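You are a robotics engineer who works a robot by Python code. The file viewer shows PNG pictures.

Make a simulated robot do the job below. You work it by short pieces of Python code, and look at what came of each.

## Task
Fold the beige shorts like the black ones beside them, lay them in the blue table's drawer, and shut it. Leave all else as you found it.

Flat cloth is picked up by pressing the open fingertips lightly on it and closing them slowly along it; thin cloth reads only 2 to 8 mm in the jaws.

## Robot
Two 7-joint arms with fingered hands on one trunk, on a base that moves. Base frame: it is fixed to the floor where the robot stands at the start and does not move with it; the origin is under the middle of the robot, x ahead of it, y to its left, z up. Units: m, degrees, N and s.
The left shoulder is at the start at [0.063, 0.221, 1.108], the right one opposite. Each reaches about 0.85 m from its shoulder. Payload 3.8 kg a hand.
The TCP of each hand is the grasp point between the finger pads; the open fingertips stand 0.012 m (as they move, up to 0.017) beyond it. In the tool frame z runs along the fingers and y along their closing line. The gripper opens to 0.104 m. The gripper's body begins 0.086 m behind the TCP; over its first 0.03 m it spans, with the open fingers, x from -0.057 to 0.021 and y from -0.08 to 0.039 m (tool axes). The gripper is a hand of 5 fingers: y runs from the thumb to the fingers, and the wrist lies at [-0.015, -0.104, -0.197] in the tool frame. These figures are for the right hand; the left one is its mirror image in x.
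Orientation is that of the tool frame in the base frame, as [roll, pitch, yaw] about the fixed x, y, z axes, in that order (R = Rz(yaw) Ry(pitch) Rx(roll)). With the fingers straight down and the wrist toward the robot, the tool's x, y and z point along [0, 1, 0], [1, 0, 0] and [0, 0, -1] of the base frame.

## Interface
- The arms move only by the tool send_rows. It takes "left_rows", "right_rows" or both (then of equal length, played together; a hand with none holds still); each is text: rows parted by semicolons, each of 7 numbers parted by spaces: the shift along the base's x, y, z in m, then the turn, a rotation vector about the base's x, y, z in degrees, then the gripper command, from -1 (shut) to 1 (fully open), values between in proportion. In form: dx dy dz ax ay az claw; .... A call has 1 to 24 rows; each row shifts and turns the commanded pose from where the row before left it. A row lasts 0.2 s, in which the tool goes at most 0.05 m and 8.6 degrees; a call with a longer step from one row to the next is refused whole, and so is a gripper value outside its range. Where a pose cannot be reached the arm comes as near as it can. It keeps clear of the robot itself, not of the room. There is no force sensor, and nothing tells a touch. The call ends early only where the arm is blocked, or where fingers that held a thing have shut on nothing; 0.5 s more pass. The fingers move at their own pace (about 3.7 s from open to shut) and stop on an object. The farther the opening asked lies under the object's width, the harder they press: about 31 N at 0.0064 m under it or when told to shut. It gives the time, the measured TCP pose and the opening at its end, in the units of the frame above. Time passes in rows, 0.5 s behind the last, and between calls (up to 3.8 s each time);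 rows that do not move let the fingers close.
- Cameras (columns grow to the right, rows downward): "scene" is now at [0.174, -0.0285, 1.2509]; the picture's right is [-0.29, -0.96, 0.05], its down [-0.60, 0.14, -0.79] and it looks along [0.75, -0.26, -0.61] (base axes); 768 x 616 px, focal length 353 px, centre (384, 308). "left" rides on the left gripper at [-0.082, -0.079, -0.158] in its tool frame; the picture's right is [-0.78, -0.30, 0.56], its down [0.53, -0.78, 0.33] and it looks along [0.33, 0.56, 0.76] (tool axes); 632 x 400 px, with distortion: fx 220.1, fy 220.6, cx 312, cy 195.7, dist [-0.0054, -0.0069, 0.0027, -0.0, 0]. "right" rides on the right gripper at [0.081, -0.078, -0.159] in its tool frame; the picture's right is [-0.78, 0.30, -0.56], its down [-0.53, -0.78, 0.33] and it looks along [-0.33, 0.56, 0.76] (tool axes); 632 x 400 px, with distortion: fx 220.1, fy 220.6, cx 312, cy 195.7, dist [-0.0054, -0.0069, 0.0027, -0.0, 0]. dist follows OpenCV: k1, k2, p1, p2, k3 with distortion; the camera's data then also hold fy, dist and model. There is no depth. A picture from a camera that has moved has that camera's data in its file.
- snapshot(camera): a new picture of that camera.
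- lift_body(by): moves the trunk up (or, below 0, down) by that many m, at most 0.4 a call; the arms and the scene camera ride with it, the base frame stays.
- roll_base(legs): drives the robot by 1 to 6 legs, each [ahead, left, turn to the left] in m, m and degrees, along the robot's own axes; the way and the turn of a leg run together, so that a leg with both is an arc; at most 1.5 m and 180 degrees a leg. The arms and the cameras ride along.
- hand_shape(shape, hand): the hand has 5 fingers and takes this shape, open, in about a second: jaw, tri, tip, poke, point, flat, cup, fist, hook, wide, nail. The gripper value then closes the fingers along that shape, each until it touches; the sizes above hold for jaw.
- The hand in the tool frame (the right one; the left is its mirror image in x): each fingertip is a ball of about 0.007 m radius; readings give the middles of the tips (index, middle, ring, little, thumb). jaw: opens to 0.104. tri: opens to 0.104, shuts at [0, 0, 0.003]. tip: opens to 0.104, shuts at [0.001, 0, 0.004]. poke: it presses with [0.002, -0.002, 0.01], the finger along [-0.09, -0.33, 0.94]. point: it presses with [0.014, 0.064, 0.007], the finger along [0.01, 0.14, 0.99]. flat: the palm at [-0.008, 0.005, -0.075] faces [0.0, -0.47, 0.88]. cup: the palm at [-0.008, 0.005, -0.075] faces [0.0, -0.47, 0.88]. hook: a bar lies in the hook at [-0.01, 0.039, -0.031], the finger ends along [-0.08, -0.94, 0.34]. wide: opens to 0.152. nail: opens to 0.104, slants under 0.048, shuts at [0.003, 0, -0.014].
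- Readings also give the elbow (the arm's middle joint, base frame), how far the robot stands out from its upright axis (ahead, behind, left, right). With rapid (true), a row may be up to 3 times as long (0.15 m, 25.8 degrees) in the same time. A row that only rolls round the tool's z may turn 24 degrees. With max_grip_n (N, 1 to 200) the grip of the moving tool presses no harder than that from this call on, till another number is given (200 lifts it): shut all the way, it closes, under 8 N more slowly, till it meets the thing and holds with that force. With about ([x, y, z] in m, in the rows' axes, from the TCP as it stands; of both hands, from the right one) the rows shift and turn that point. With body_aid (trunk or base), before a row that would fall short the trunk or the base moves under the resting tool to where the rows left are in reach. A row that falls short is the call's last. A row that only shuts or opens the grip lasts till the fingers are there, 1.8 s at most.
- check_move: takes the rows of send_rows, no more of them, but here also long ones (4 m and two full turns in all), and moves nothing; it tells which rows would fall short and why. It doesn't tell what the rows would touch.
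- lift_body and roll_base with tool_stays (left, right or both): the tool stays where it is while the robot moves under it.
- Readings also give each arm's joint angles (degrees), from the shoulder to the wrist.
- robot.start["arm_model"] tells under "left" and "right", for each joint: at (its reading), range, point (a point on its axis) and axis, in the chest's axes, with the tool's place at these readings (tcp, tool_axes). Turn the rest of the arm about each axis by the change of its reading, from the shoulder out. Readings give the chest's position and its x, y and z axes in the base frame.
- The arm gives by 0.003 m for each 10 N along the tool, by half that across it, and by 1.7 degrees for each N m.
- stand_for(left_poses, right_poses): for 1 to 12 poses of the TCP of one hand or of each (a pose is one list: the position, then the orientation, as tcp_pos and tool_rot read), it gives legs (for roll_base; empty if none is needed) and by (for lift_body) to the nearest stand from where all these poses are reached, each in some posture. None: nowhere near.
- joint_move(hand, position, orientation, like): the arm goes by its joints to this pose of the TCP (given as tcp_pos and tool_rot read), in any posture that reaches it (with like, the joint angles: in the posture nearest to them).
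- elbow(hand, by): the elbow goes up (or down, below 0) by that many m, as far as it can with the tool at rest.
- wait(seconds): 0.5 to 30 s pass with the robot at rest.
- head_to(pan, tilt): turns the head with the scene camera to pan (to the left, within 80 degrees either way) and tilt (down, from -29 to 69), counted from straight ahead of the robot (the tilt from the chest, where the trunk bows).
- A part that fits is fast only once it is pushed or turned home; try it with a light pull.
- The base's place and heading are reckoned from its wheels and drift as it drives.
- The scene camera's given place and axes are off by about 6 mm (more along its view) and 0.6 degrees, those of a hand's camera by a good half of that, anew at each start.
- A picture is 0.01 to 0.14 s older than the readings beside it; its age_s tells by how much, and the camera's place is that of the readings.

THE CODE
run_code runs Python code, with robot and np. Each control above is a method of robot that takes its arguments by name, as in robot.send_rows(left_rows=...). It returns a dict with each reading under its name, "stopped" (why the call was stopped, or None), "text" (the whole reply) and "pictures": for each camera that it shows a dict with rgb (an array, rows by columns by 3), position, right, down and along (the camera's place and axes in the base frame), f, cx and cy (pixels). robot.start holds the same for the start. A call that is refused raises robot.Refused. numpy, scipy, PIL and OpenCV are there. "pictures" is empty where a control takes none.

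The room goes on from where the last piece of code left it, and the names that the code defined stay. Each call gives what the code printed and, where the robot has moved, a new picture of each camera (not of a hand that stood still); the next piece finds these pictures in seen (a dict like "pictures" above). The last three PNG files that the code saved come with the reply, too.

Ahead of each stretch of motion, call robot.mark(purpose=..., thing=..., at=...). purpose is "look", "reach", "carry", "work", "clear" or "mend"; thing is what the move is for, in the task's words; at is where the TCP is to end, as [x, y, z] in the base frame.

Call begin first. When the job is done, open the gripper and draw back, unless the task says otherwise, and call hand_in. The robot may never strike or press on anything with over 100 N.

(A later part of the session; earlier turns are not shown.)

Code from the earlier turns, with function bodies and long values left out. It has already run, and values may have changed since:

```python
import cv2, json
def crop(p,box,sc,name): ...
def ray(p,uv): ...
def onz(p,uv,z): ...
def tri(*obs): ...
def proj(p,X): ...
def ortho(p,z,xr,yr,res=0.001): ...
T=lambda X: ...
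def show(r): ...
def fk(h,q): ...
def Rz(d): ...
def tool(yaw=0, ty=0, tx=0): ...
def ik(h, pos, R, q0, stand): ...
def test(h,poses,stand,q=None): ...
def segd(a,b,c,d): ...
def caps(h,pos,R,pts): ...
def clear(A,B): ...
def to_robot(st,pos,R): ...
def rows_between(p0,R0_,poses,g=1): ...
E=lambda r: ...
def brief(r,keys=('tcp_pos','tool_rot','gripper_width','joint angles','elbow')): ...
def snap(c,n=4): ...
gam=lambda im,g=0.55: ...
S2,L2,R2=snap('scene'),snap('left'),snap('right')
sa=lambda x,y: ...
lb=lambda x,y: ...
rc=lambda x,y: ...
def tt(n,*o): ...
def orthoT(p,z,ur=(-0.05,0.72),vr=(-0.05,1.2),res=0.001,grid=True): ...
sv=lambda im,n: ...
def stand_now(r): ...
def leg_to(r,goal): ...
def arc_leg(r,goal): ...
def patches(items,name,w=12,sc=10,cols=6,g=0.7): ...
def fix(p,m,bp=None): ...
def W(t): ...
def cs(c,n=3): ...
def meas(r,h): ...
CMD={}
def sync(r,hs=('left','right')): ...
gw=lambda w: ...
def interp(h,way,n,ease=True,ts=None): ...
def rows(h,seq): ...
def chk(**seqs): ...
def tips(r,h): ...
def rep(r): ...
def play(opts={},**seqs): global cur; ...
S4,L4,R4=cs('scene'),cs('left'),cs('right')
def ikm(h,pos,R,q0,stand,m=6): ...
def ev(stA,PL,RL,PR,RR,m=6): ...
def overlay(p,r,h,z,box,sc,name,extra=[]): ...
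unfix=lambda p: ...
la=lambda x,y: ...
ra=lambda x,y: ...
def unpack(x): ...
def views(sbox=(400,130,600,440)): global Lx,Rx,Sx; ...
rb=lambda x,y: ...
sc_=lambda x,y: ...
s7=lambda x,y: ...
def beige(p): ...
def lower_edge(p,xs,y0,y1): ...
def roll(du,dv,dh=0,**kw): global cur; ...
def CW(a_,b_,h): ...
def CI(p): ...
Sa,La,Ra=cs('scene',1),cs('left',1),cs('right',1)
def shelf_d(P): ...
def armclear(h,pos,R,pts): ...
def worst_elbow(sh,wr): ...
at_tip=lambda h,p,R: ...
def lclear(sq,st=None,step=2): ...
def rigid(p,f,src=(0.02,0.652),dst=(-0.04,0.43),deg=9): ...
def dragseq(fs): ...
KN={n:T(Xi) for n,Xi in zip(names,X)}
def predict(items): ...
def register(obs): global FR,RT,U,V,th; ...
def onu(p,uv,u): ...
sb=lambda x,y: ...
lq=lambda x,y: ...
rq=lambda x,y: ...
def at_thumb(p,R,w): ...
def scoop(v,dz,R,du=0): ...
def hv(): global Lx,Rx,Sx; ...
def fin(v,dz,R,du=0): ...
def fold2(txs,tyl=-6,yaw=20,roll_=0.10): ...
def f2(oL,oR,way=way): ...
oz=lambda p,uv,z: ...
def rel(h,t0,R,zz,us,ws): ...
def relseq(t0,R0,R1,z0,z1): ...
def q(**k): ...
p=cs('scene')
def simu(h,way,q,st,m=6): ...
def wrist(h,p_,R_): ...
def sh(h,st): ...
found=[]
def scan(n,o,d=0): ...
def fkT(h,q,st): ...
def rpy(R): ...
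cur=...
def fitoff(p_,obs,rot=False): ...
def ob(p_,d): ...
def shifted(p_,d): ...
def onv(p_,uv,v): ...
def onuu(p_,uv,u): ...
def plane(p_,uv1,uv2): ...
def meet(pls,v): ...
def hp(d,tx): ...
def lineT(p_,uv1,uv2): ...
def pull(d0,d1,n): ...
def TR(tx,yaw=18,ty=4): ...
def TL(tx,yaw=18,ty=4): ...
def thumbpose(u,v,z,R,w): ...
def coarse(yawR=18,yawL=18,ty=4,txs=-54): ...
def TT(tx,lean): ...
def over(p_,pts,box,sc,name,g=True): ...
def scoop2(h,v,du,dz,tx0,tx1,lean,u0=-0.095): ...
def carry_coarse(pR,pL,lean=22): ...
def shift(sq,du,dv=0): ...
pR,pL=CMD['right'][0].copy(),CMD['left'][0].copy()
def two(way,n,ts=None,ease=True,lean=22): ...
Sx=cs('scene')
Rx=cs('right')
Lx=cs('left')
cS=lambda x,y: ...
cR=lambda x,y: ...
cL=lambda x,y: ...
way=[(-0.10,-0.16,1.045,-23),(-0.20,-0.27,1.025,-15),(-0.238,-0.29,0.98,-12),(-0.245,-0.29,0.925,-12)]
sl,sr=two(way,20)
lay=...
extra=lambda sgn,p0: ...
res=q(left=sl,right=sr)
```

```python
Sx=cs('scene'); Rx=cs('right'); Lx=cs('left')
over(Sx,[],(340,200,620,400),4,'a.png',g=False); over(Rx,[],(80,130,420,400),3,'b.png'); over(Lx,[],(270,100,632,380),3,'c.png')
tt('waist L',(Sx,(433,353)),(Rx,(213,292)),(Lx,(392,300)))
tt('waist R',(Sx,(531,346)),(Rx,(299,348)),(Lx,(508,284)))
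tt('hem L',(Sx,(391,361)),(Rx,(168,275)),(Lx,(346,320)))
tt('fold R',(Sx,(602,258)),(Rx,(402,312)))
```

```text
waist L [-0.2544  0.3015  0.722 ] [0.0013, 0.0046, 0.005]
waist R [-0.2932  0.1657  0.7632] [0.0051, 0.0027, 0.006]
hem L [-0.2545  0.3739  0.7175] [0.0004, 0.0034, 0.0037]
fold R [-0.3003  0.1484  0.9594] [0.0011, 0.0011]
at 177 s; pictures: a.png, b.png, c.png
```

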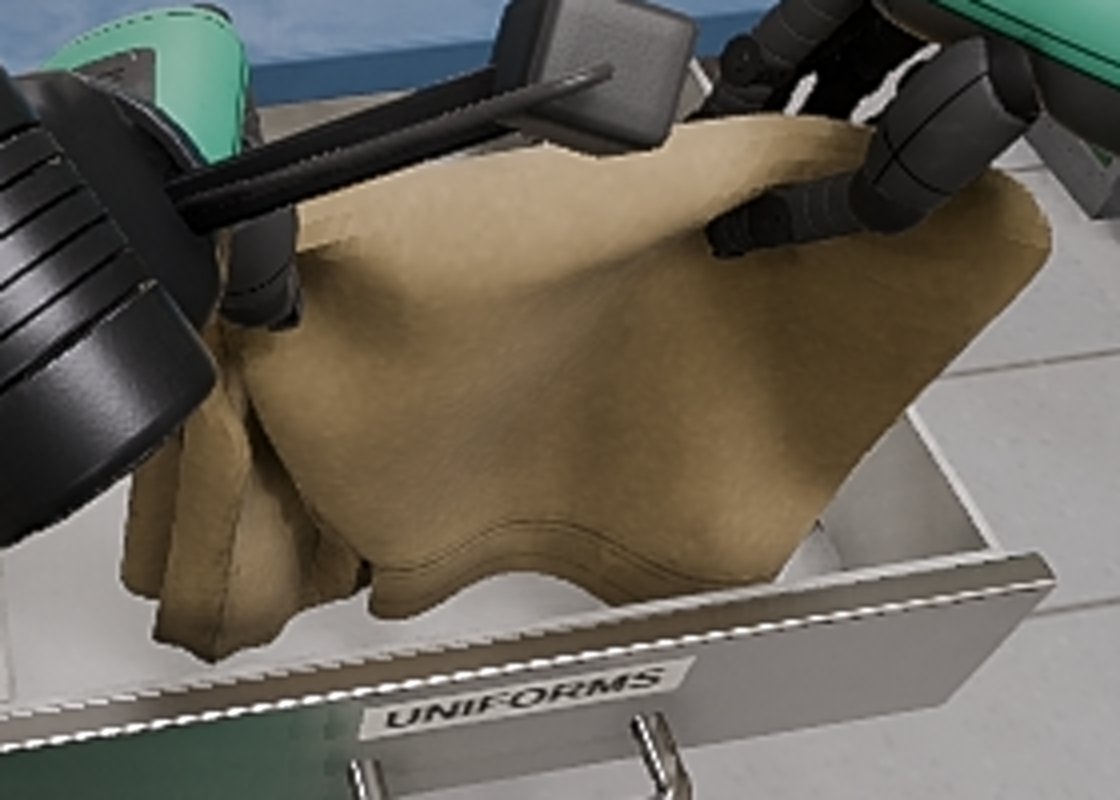

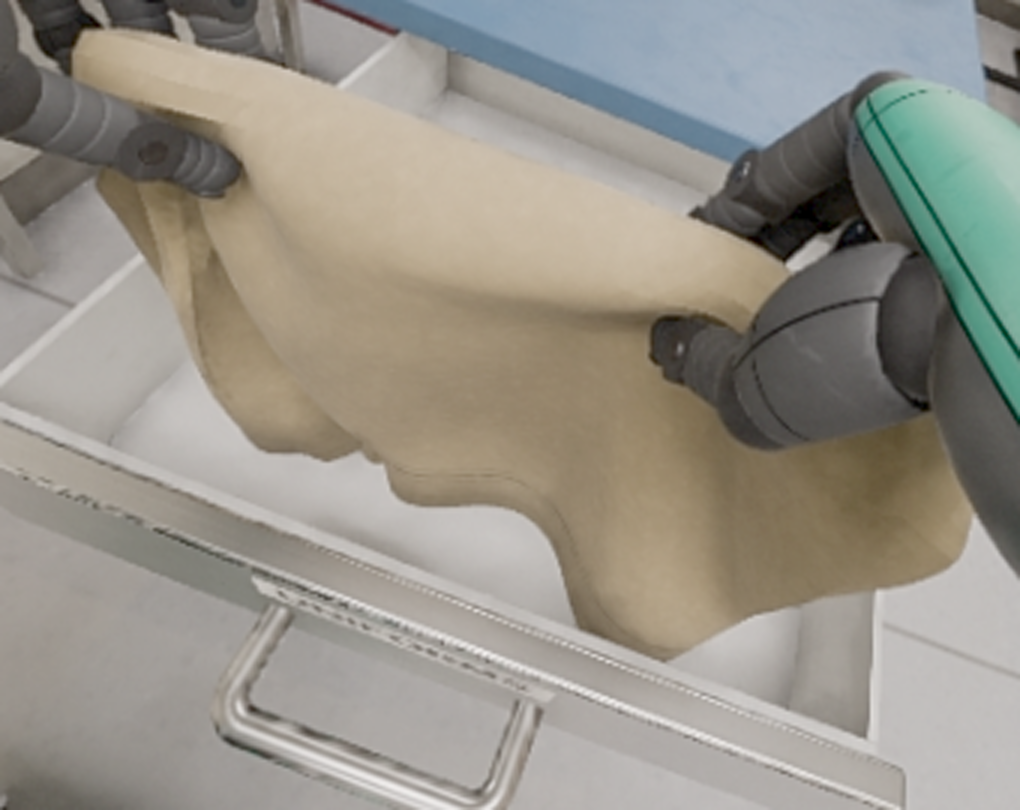

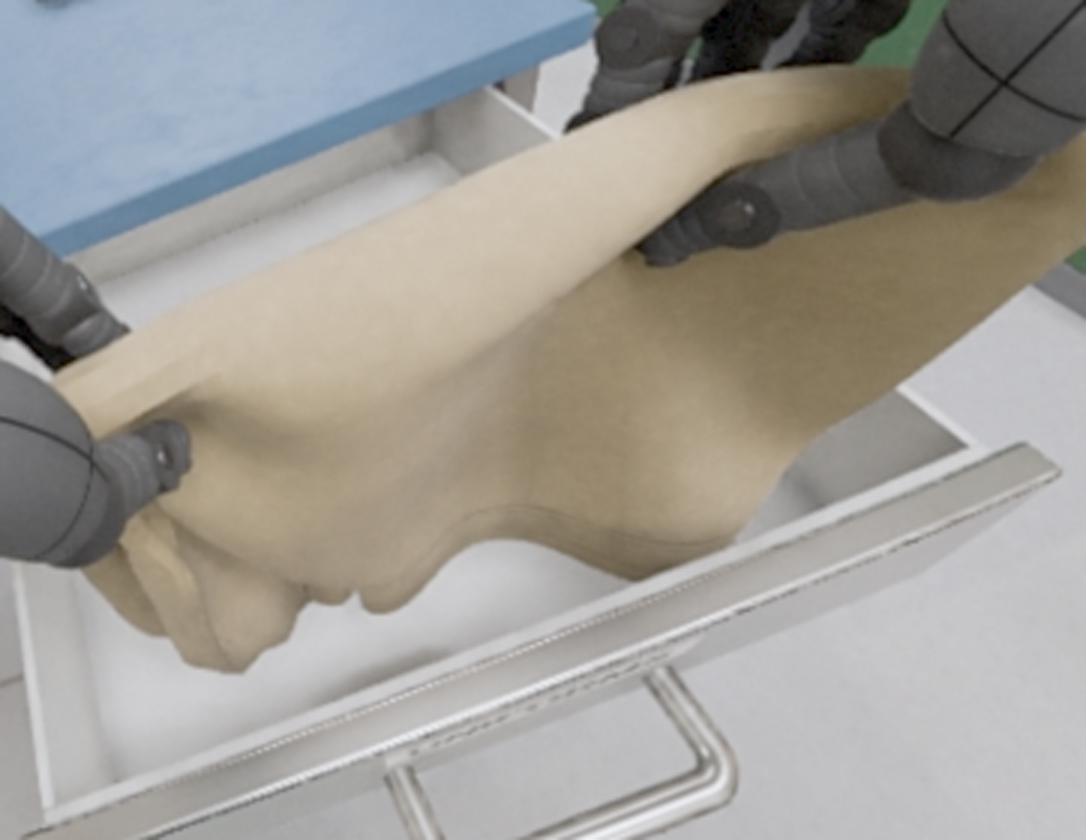

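```python
way=[(-0.24,-0.29,0.89,-12),(-0.203,-0.29,0.866,-13),(-0.155,-0.29,0.833,-15),(-0.107,-0.29,0.782,-18),(-0.082,-0.29,0.733,-20)]
sl,sr=two(way,18)
res=q(left=sl,right=sr); print(res,rows('right',sr)[1])
if res==['every row is in reach']:
    r=play(left=sl,right=sr)
```

```text
['every row is in reach'] [np.float64(0.018826464943039356), np.float64(0.7869095921485142)]
t 181.2 stopped None stand [-0.692  0.465 -9.772] chest z 1.116
left [-0.0803  0.3553  0.7329] err mm [ 0.7 -1.8 -1.1] rot [-0.2  0.1 -0.1] w 0.0018 elbow [-0.424  0.716  0.872] [40.8, 18.8, -53.7, 88.3, -11.3, -49.0, 79.7]
right [-0.083   0.2127  0.7321] err mm [-1.  -1.2 -0.9] rot [-0.  -0.1 -0.1] w 0.0048 elbow [-0.527  0.012  0.984] [64.0, 48.0, -79.5, 83.0, 36.2, -11.5, 57.9]
at 181 s; pictures: scene, right, left
```

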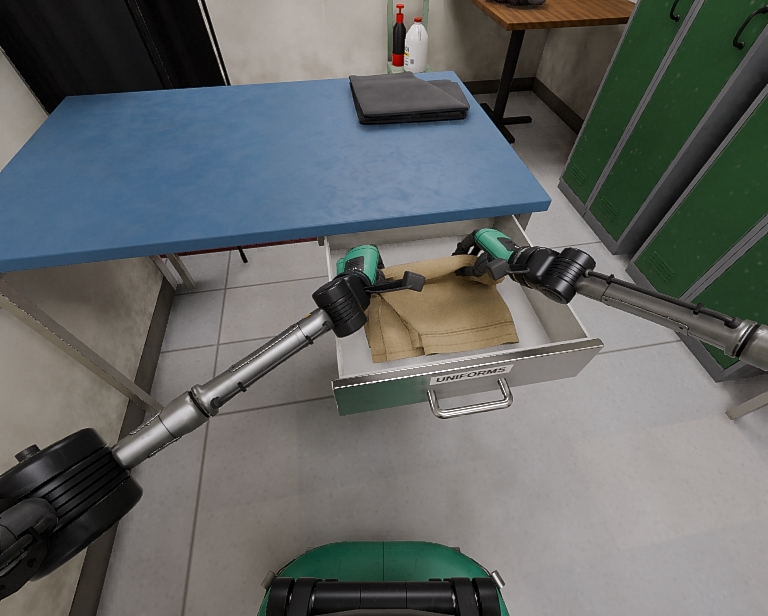

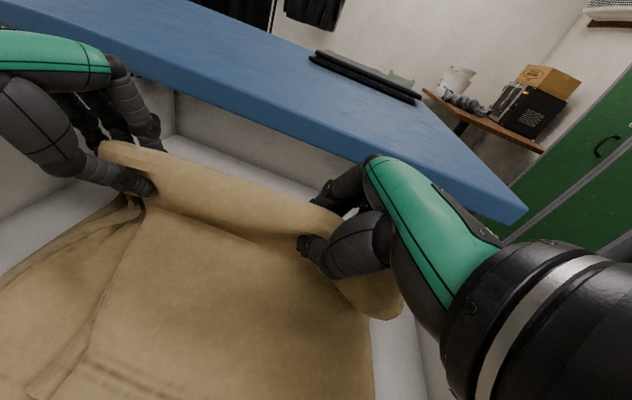

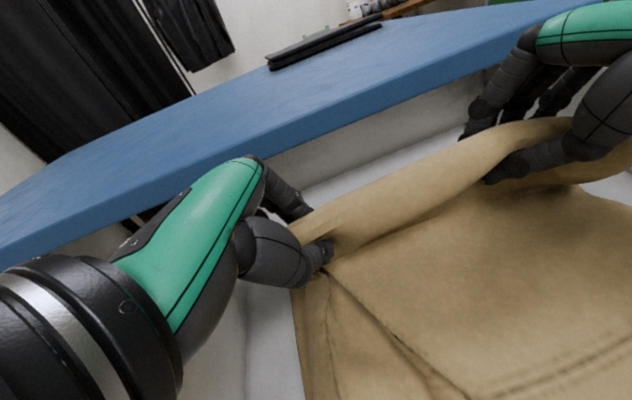

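```python
Sx=cs('scene'); Rx=cs('right'); Lx=cs('left')
over(Sx,[],(340,220,560,380),5,'a.png',g=False); over(Rx,[],(60,110,460,400),3,'b.png'); over(Lx,[],(270,80,632,400),3,'c.png')
print([oz(Sx,uv,0.70) for uv in [(373,362),(424,353),(518,341),(497,290)]])
```

```text
[array([-0.242,  0.403,  0.7  ]), array([-0.24 ,  0.312,  0.7  ]), array([-0.245,  0.141,  0.7  ]), array([-0.124,  0.134,  0.7  ])]
at 181 s; pictures: a.png, b.png, c.png
```

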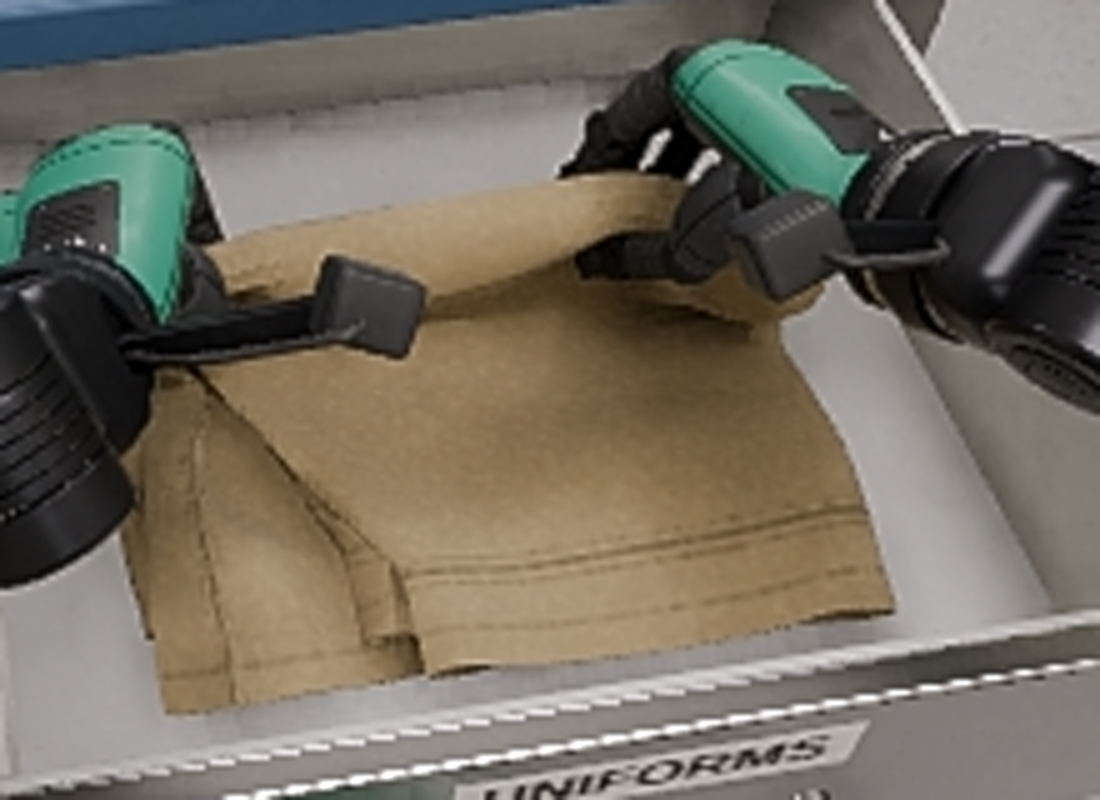

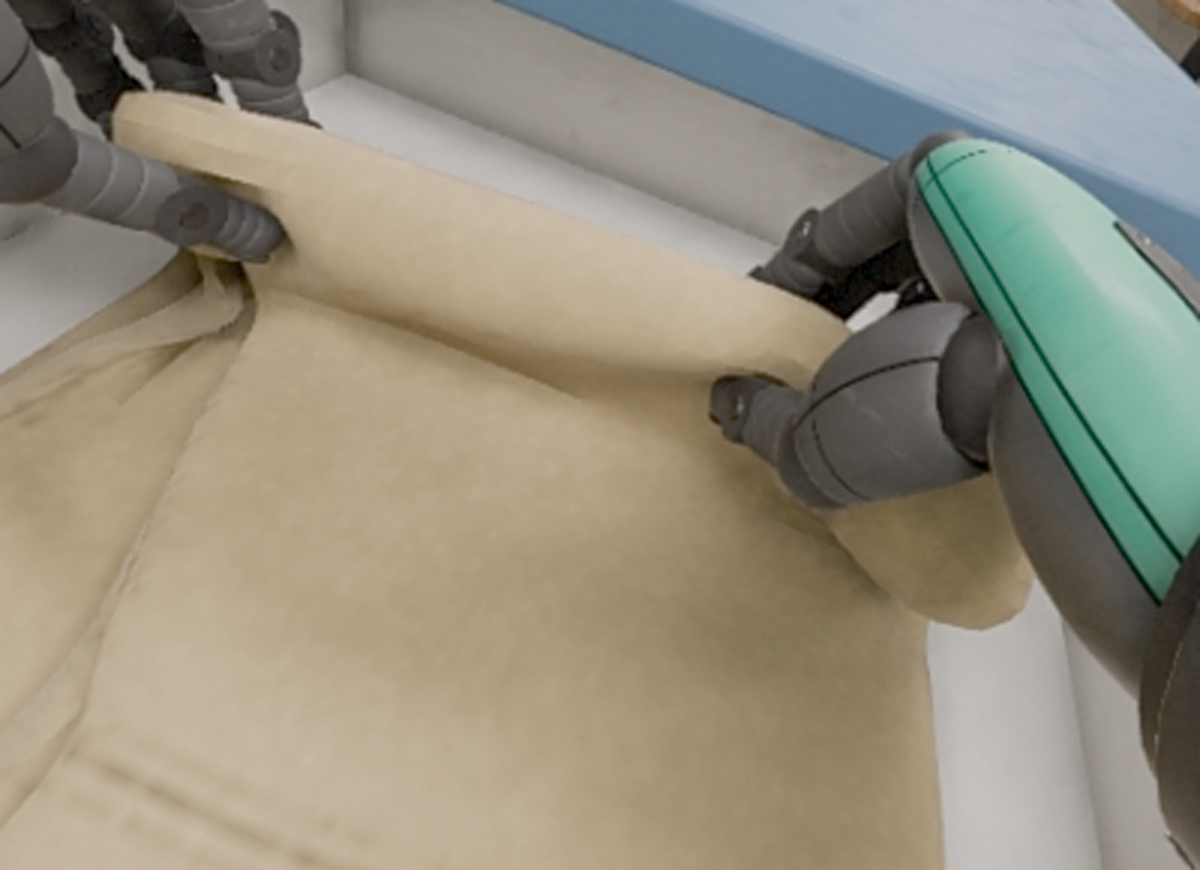

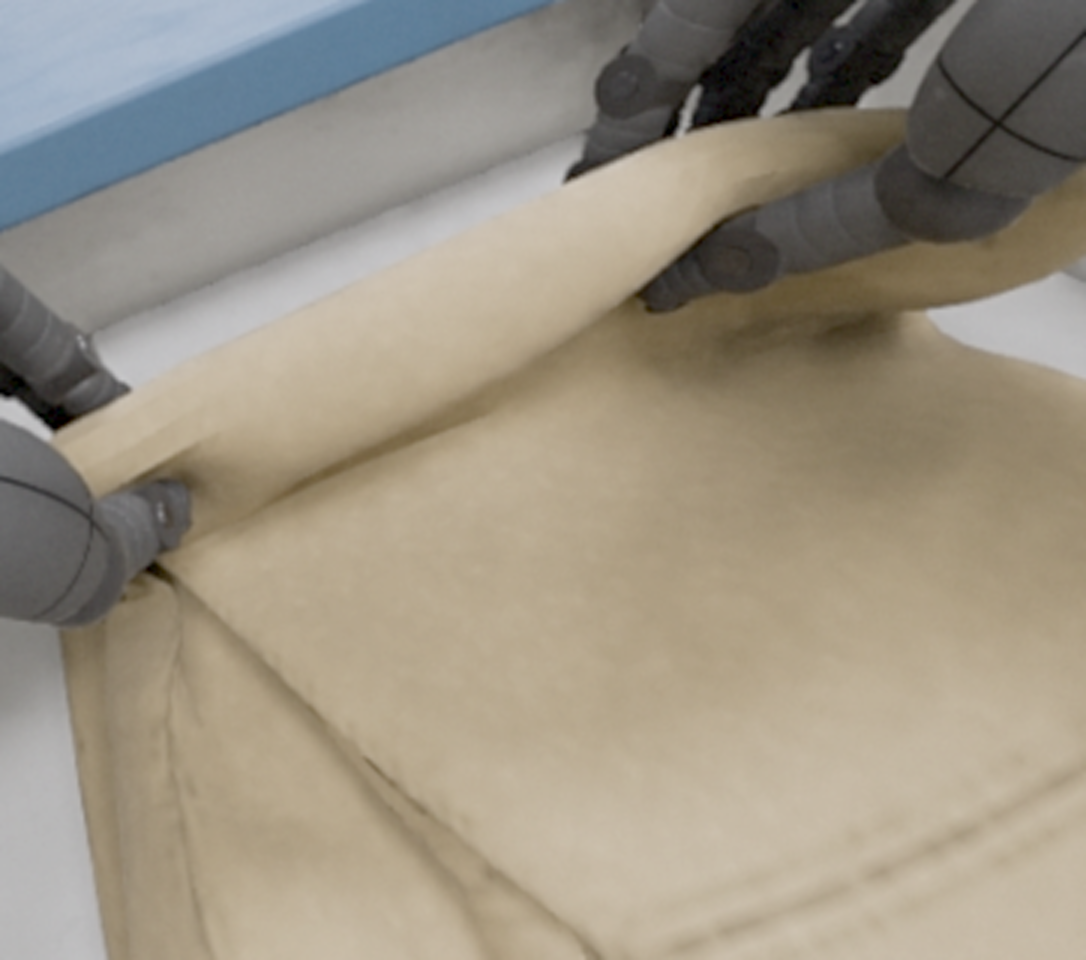

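```python
tl=tips(cur,'left')[4]; tr=tips(cur,'right')[4]; print(tl,tr)
ws=[0.010,0.016,0.021,0.027,0.032,0.037,0.041,0.044,0.045,0.045,0.045,0.045,0.045,0.045]
us=[-0.086,-0.083,-0.079,-0.074,-0.069,-0.065,-0.061,-0.059,-0.059,-0.068,-0.083,-0.10,-0.118,-0.13]
zs=[0.727,0.726,0.725,0.724,0.723,0.722,0.722,0.722,0.724,0.738,0.76,0.79,0.82,0.84]
txs=[-21,-23,-26,-29,-32,-35,-37,-38,-38,-38,-37,-36,-35,-35]
dvR=[0,-0.002,-0.006,-0.012,-0.02,-0.028,-0.035,-0.04,-0.042,-0.042,-0.04,-0.035,-0.03,-0.028]
lnR=[22,21,20,19,17,16,15,14,14,14,14,14,14,14]
sr=[thumbpose(u,0.214+dv,z,TT(tx,ln),w) for u,z,tx,dv,ln,w in zip(us,zs,txs,dvR,lnR,ws)]
sl=[thumbpose(u,0.355,z+0.001,TT(tx,-ln),w) for u,z,tx,ln,w in zip(us,zs,txs,lnR,ws)]
print(CMD['right'][0],sr[0][0],CMD['left'][0],sl[0][0])
for h,sq in (('right',sr),('left',sl)):
    print(h,[wrist(h,x[0],x[1]).round(3).tolist() for x in sq[3:9:2]])
res=q(left=sl,right=sr); print(res,rows('right',sr)[1])
if res==['every row is in reach']:
    robot.mark(purpose="clear", thing="beige shorts", at=W(sr[-1][0]).tolist())
    r=play(left=sl,right=sr)
```

```text
[-0.0884  0.3543  0.7284] [-0.0899  0.2147  0.7287]
[-0.082   0.2139  0.733 ] [-0.0744  0.2129  0.7344] [-0.081   0.3571  0.734 ] [-0.0744  0.3561  0.7354]
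right [[-0.235, 0.123, 0.845], [-0.236, 0.116, 0.832], [-0.234, 0.111, 0.827]]
left [[-0.235, 0.434, 0.846], [-0.236, 0.425, 0.833], [-0.234, 0.418, 0.828]]
['every row is in reach'] [np.float64(0.03481145425629781), np.float64(3.605424536365321)]
t 184.8 stopped None stand [-0.692  0.465 -9.772] chest z 1.117
left [-0.1047  0.3543  0.8603] err mm [ 1.5 -1.5 -0.9] rot [-0.   0.2 -0.1] w 0.043 elbow [-0.427  0.708  0.87 ] [40.1, 17.1, -52.7, 106.5, -25.7, -67.0, 71.9]
right [-0.1062  0.1842  0.8601] err mm [ 0.1 -1.1 -0.1] rot [ 0.2 -0.3 -0.1] w 0.0438 elbow [-0.6   -0.013  0.972] [42.4, 57.4, -46.5, 107.4, 15.3, -23.2, 60.5]
at 185 s; pictures: scene, right, left
```

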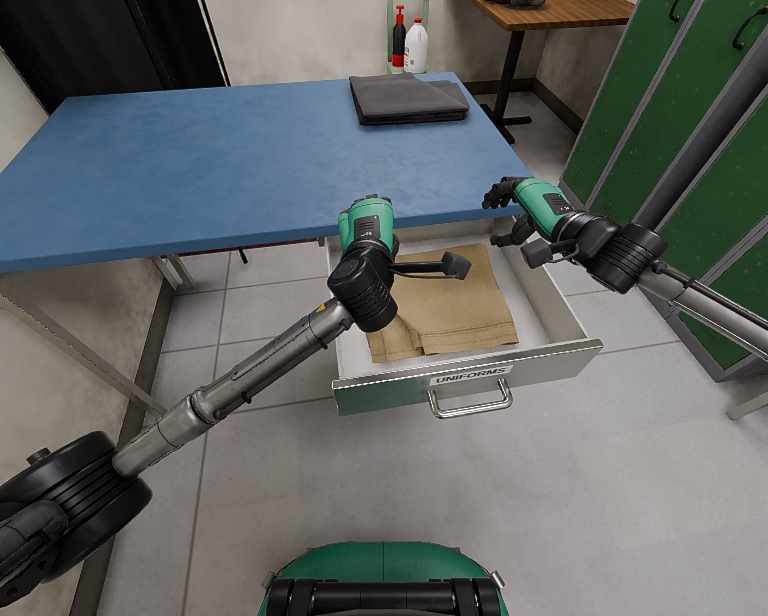

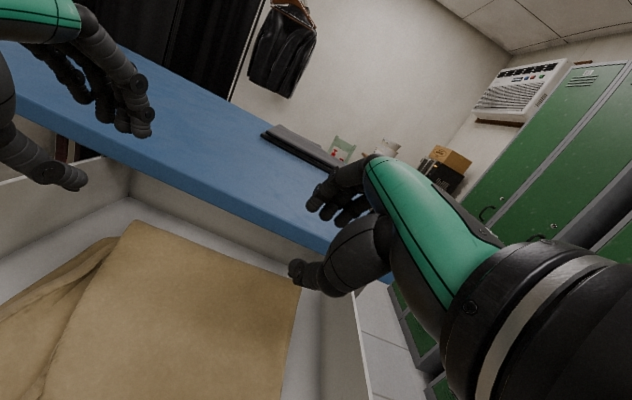

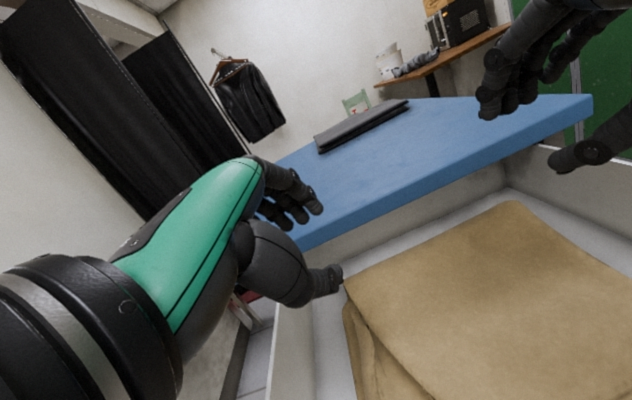

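```python
Sx=cs('scene'); Rx=cs('right'); Lx=cs('left')
tt('fold R corner',(Sx,(485,245)),(Rx,(301,288)),(Lx,(513,201)))
tt('fold L corner',(Rx,(134,220)),(Lx,(344,281)))
tt('lower layer L',(Rx,(113,237)),(Lx,(344,305)))
over(Sx,[],(340,220,560,380),5,'a.png',g=False)
Rp=TT(-50,14)
sr=interp('right',[((-0.24,0.205,0.85),TT(-45,14),gw(0.02)),((-0.345,0.235,0.825),TT(-52,14),-1.0),((-0.365,0.245,0.785),Rp,-1.0),((-0.352,0.25,0.745),Rp,-1.0)],15)
sl=interp('left',[((-0.16,0.47,0.90),TT(-33,-10),gw(0.07)),((-0.24,0.64,0.93),TT(-28,-4),1.0)],15)
push=[(np.array([u,0.25,0.745]),Rp,-1.0) for u in (-0.3,-0.2,-0.1,0.0)]
print(q(left=sl+[sl[-1]]*4,right=sr+push),rows('right',sr)[1],rows('left',sl)[1])
```

```text
fold R corner [-0.0304  0.1352  0.7366] [0.0021, 0.0059, 0.0058]
fold L corner [-0.036   0.3718  0.7362] [0.0033, 0.0033]
lower layer L [-0.043   0.3879  0.7039] [0.0033, 0.0033]
['left hand would fall short: row 10, 11, 12, 13, 14, 15, 16, 17, 18, 19 (row 10: joint 4 at its end (1 is at the shoulder); short by 0.025 m and 1.0 degrees; the last pose is in reach with the trunk moved by 0.1 m; with body_aid the robot looks for a place from which the rows are in reach)'] [np.float64(0.031963941624135954), np.float64(1.9803825901228846)] [np.float64(0.02776864209546407), np.float64(1.1447431706740445)]
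at 185 s; pictures: scene, a.png
```

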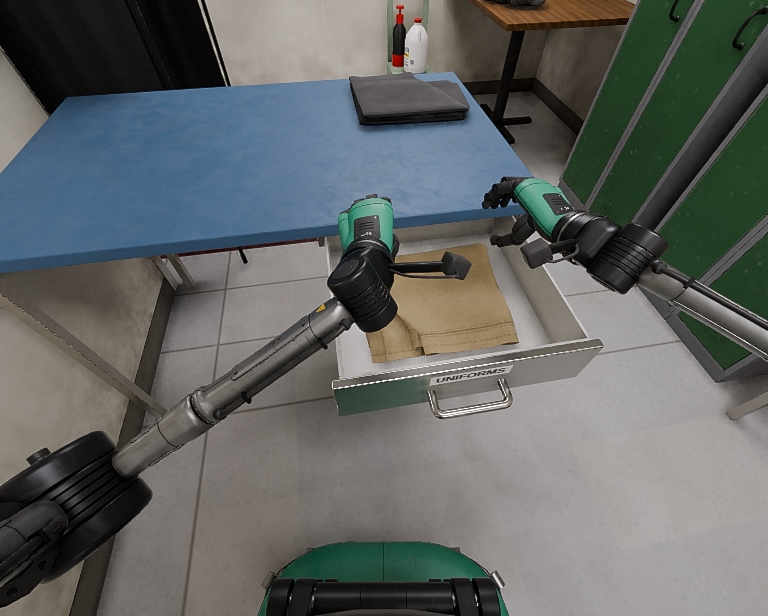

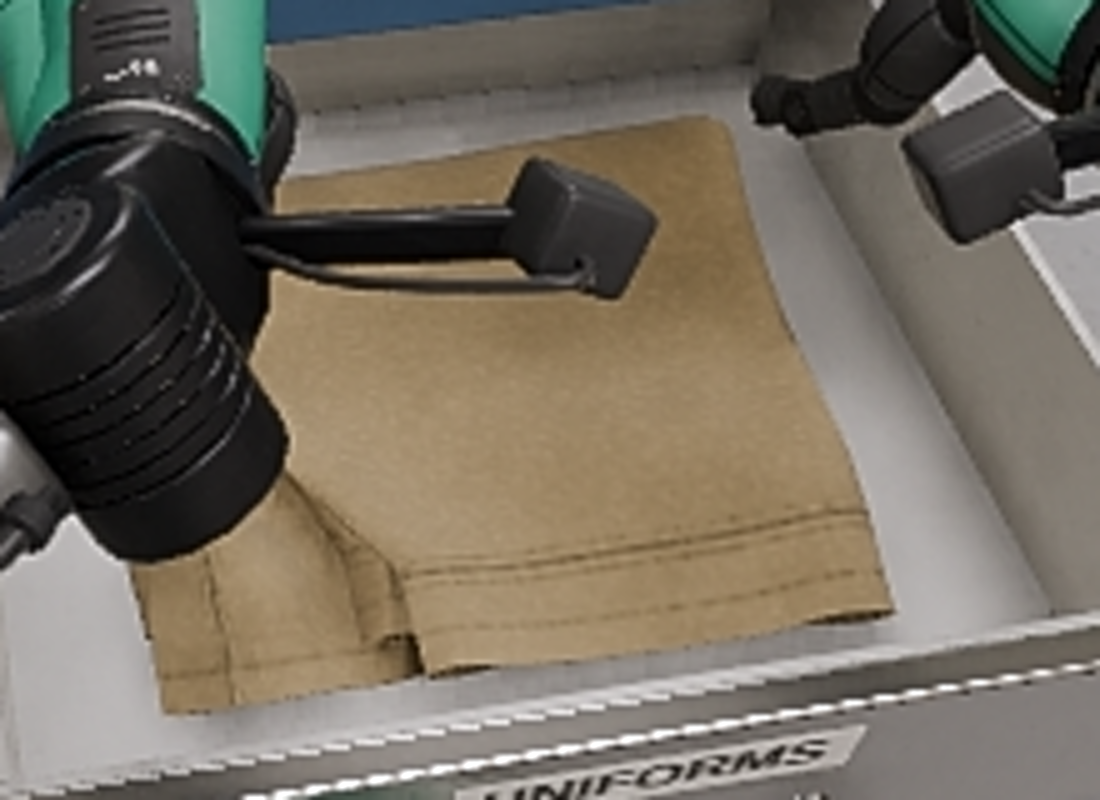

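```python
sl=interp('left',[((-0.115,0.48,0.895),TT(-37,-18),gw(0.07)),((-0.12,0.63,0.905),TT(-38,-22),1.0)],13)
sr=interp('right',[((-0.24,0.205,0.85),TT(-45,14),gw(0.02)),((-0.345,0.235,0.828),TT(-52,14),-1.0),((-0.364,0.245,0.79),Rp,-1.0)],13)
push=[(np.array([-0.352,0.25,0.745]),Rp,-1.0)]+[(np.array([u,0.25,0.745]),Rp,-1.0) for u in (-0.3,-0.2,-0.1,0.0)]
res=q(left=sl+[sl[-1]]*5,right=sr+push); print(res,rows('right',sr)[1],rows('left',sl)[1])
if res==['every row is in reach']:
    robot.mark(purpose="reach", thing="blue table's drawer", at=W(np.array([-0.335,0.25,0.745])).tolist())
    r=play(left=sl,right=sr)
```

```text
['every row is in reach'] [np.float64(0.03127377987202516), np.float64(2.0828571482184337)] [np.float64(0.027562687721160724), np.float64(0.9407429611446988)]
t 187.9 stopped None stand [-0.692  0.465 -9.772] chest z 1.1164
left [-0.1192  0.6289  0.904 ] err mm [ 0.8 -1.1 -1. ] rot [0.3 0.1 0. ] w 0.0984 elbow [-0.531  0.952  1.043] [-5.2, 78.6, -6.1, 131.0, -13.8, -33.7, 104.7]
right [-0.365   0.2441  0.7892] err mm [-1.  -0.9 -0.8] rot [ 0.2 -0.   0. ] w 0.0 elbow [-0.892  0.195  0.924] [-44.3, 15.6, 3.2, 133.9, -41.6, 15.4, 61.0]
at 188 s; pictures: scene, right, left
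```

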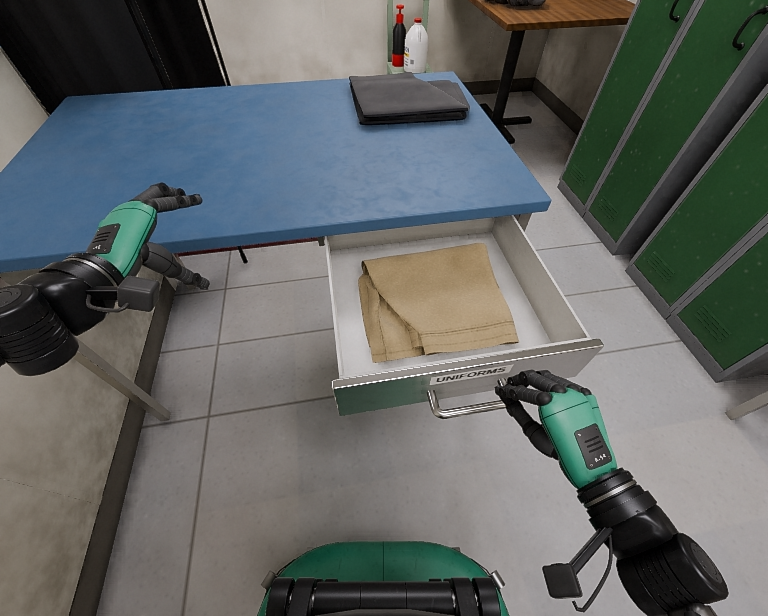

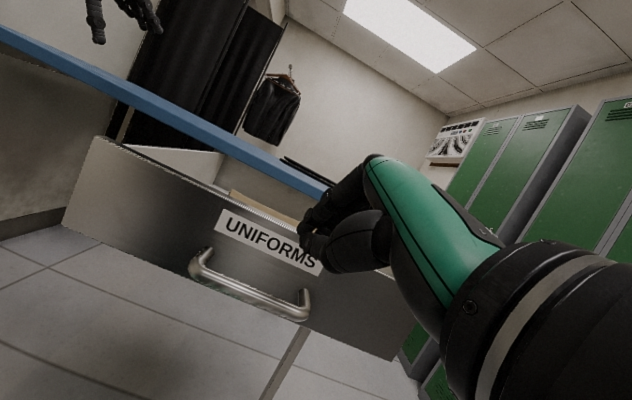

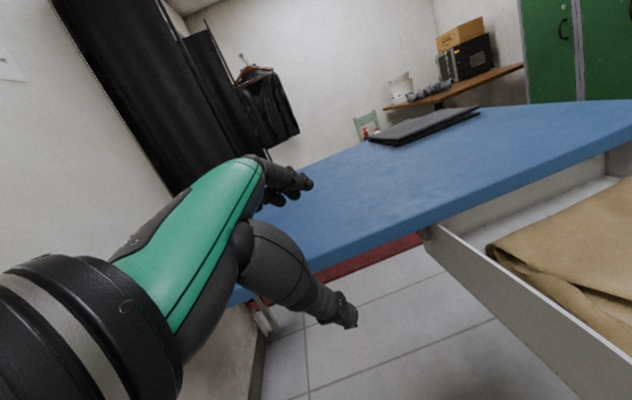

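```python
Sx=cs('scene'); Rx=cs('right'); Lx=cs('left')
def arr(im): return im if isinstance(im,np.ndarray) else np.array(im)
A=arr(orthoT(Sx,0.708,(-0.31,0.05),(0.06,0.46),0.0006,grid=False))[::-1,::-1]
Bk=arr(orthoT(p,0.83,(0.32,0.68),(-0.03,0.37),0.0006,grid=False))
h_=min(A.shape[0],Bk.shape[0]); sv(np.ascontiguousarray(np.hstack([A[:h_,:,:3],gam(np.ascontiguousarray(Bk[:h_,:,:3]))])),'a.png')
over(Rx,[],(190,150,330,250),8,'b.png'); over(Lx,[],(450,160,632,370),5,'c.png')
```

```text
at 188 s; pictures: a.png, b.png, c.png
```

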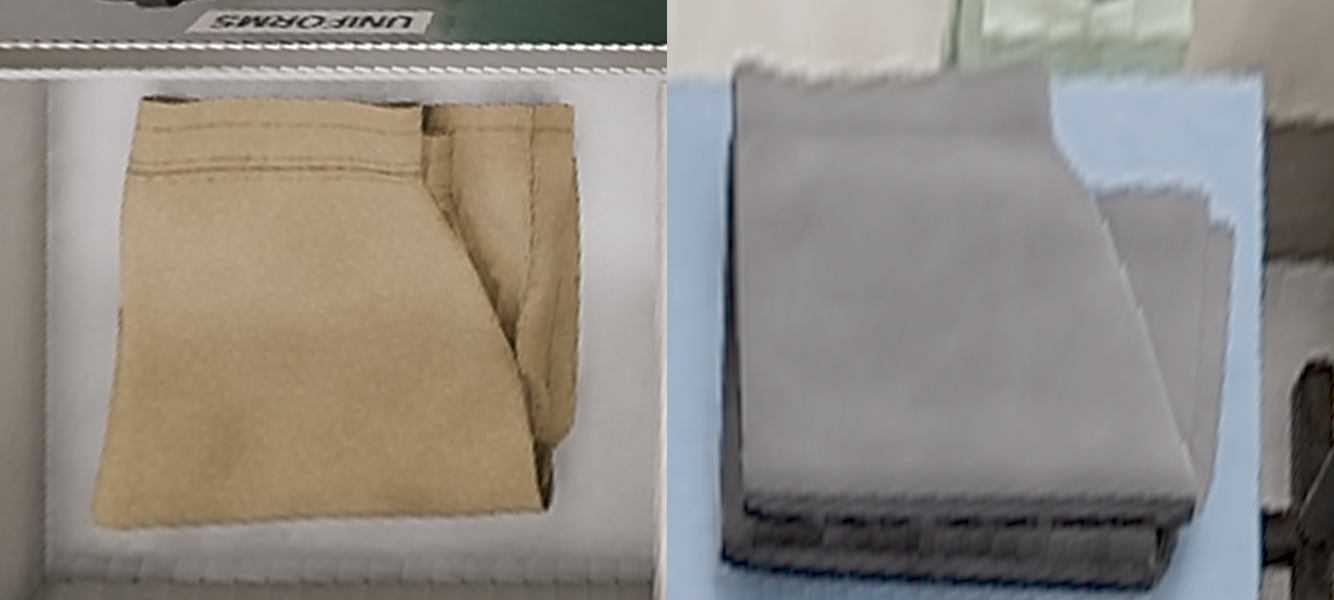

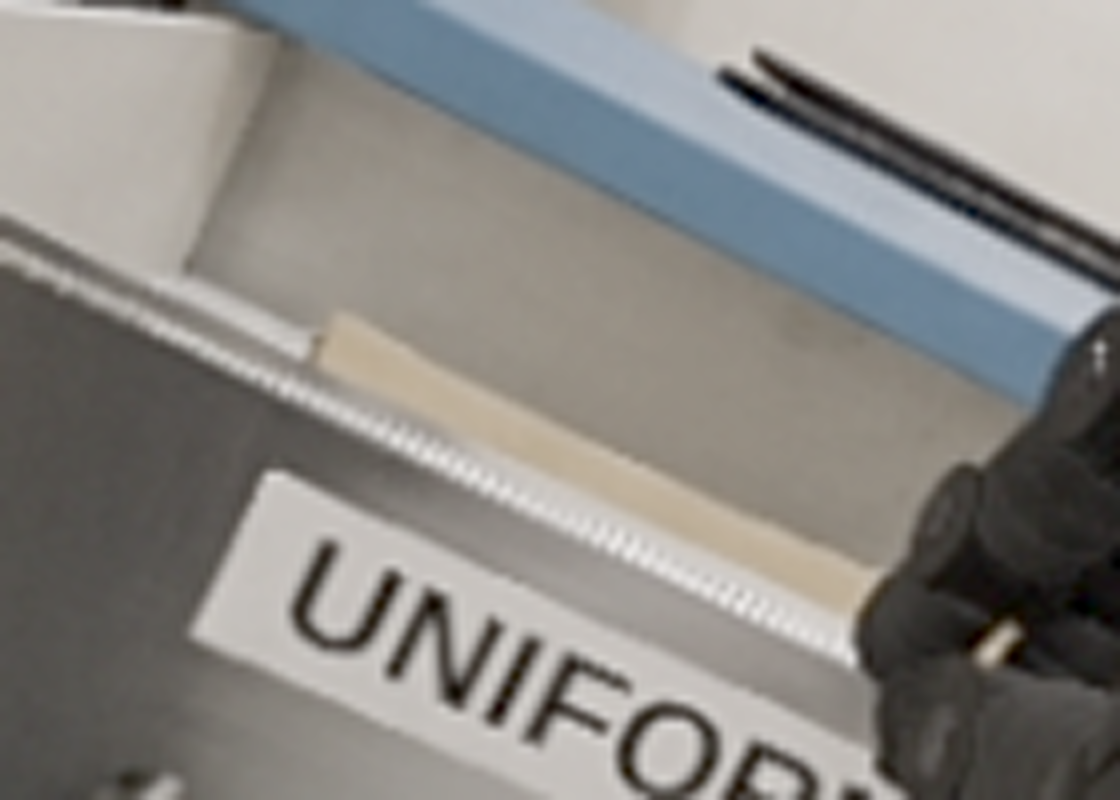

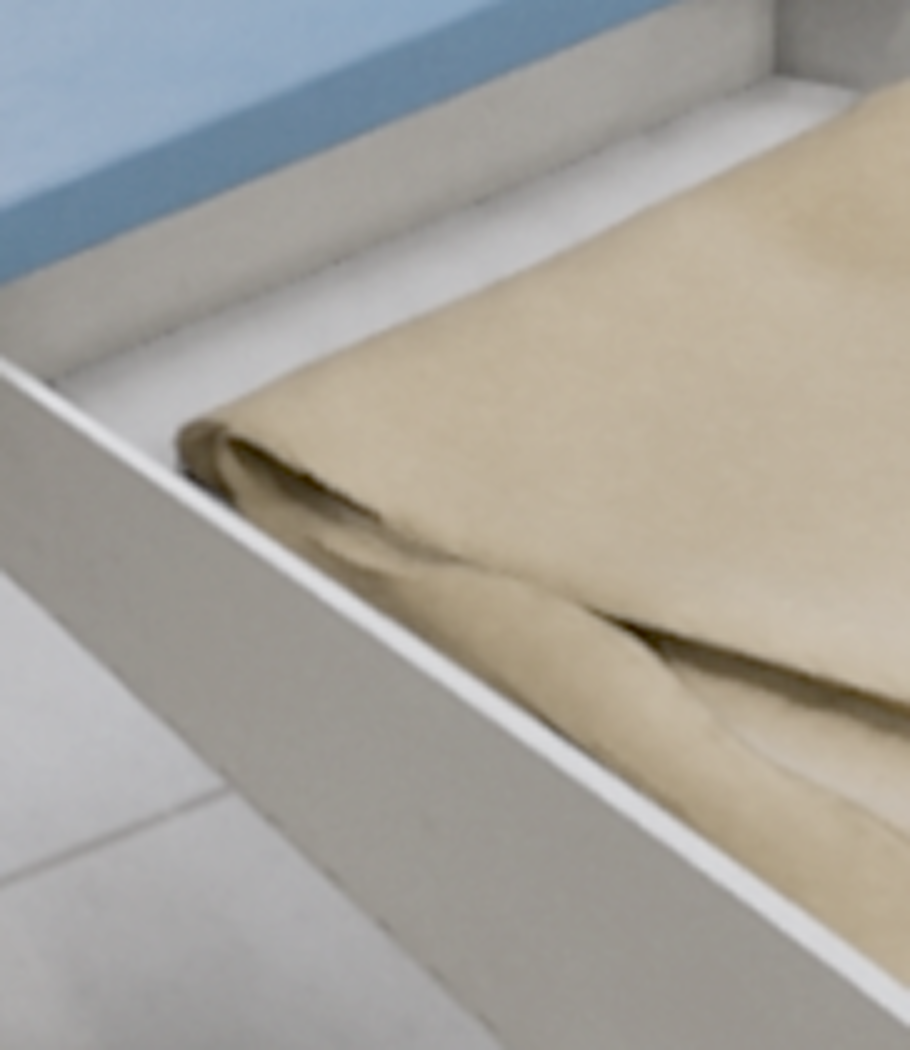

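```python
for k in ['bfl','bwr','bnl','bnt','bhu','bhl']: print(k,KN[k])
c0=W(np.array([0.5,0.17,0.825]))
for n,o in found:
    if n.startswith(('PIC','s.','start','seen')): continue
    try:
        uv=proj(o,c0)[0]; d_=np.linalg.norm(c0-np.array(o['position']))
        if 0<uv[0]<o['rgb'].shape[1] and 0<uv[1]<o['rgb'].shape[0] and (c0-np.array(o['position']))@np.array(o['along'])>0: print(n,uv.round(0),round(d_,2))
    except Exception as e: pass
```

```text
bfl [0.6394 0.3279 0.8278]
bwr [0.6312 0.1431 0.8334]
bnl [0.3763 0.3344 0.8149]
bnt [0.3768 0.3238 0.8304]
bhu [0.5726 0.0401 0.822 ]
bhl [0.5519 0.0237 0.824 ]
p [567. 185.] 1.07
P0.scene [428. 213.] 1.14
P0.right [399.  21.] 0.86
S [428. 213.] 1.14
R_ [399.  21.] 0.86
pr [421. 297.] 0.63
pl [592. 102.] 0.68
S2 [421. 229.] 0.8
L2 [568.   9.] 0.53
R2 [319. 112.] 0.51
S3 [649. 268.] 0.78
R3 [370. 349.] 0.44
S4 [640. 270.] 0.79
L4 [171. 160.] 0.61
S5 [744. 322.] 0.82
L5 [170. 160.] 0.61
S6 [744. 322.] 0.82
L6 [153. 161.] 0.6
Sx [567. 185.] 1.07
Lx [407. 108.] 0.97
Rx [387. 235.] 0.93
Sa [639. 242.] 0.86
La [225. 249.] 0.75
Sprev [639. 242.] 0.86
at 188 s; pictures: none, as the robot has not moved
```

```python
def big(o,box,sc,name,g=0.55):
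    x0,y0,x1,y1=box; im=(255*(o['rgb'][y0:y1,x0:x1]/255.)**g).astype(np.uint8)
    sv(cv2.resize(im,None,fx=sc,fy=sc,interpolation=cv2.INTER_CUBIC),name)
big(R2,(220,20,430,210),5,'a.png'); big(S2,(330,170,520,300),6,'b.png'); big(La,(150,170,310,330),6,'c.png')
for o in (R2,S2,La,L4): print(T(np.array(o['position'])).round(3))
```

```text
[0.085 0.13  1.124]
[-0.146  0.391  1.24 ]
[-0.019  0.571  1.183]
[0.063 0.563 1.005]
at 188 s; pictures: a.png, b.png, c.png
```

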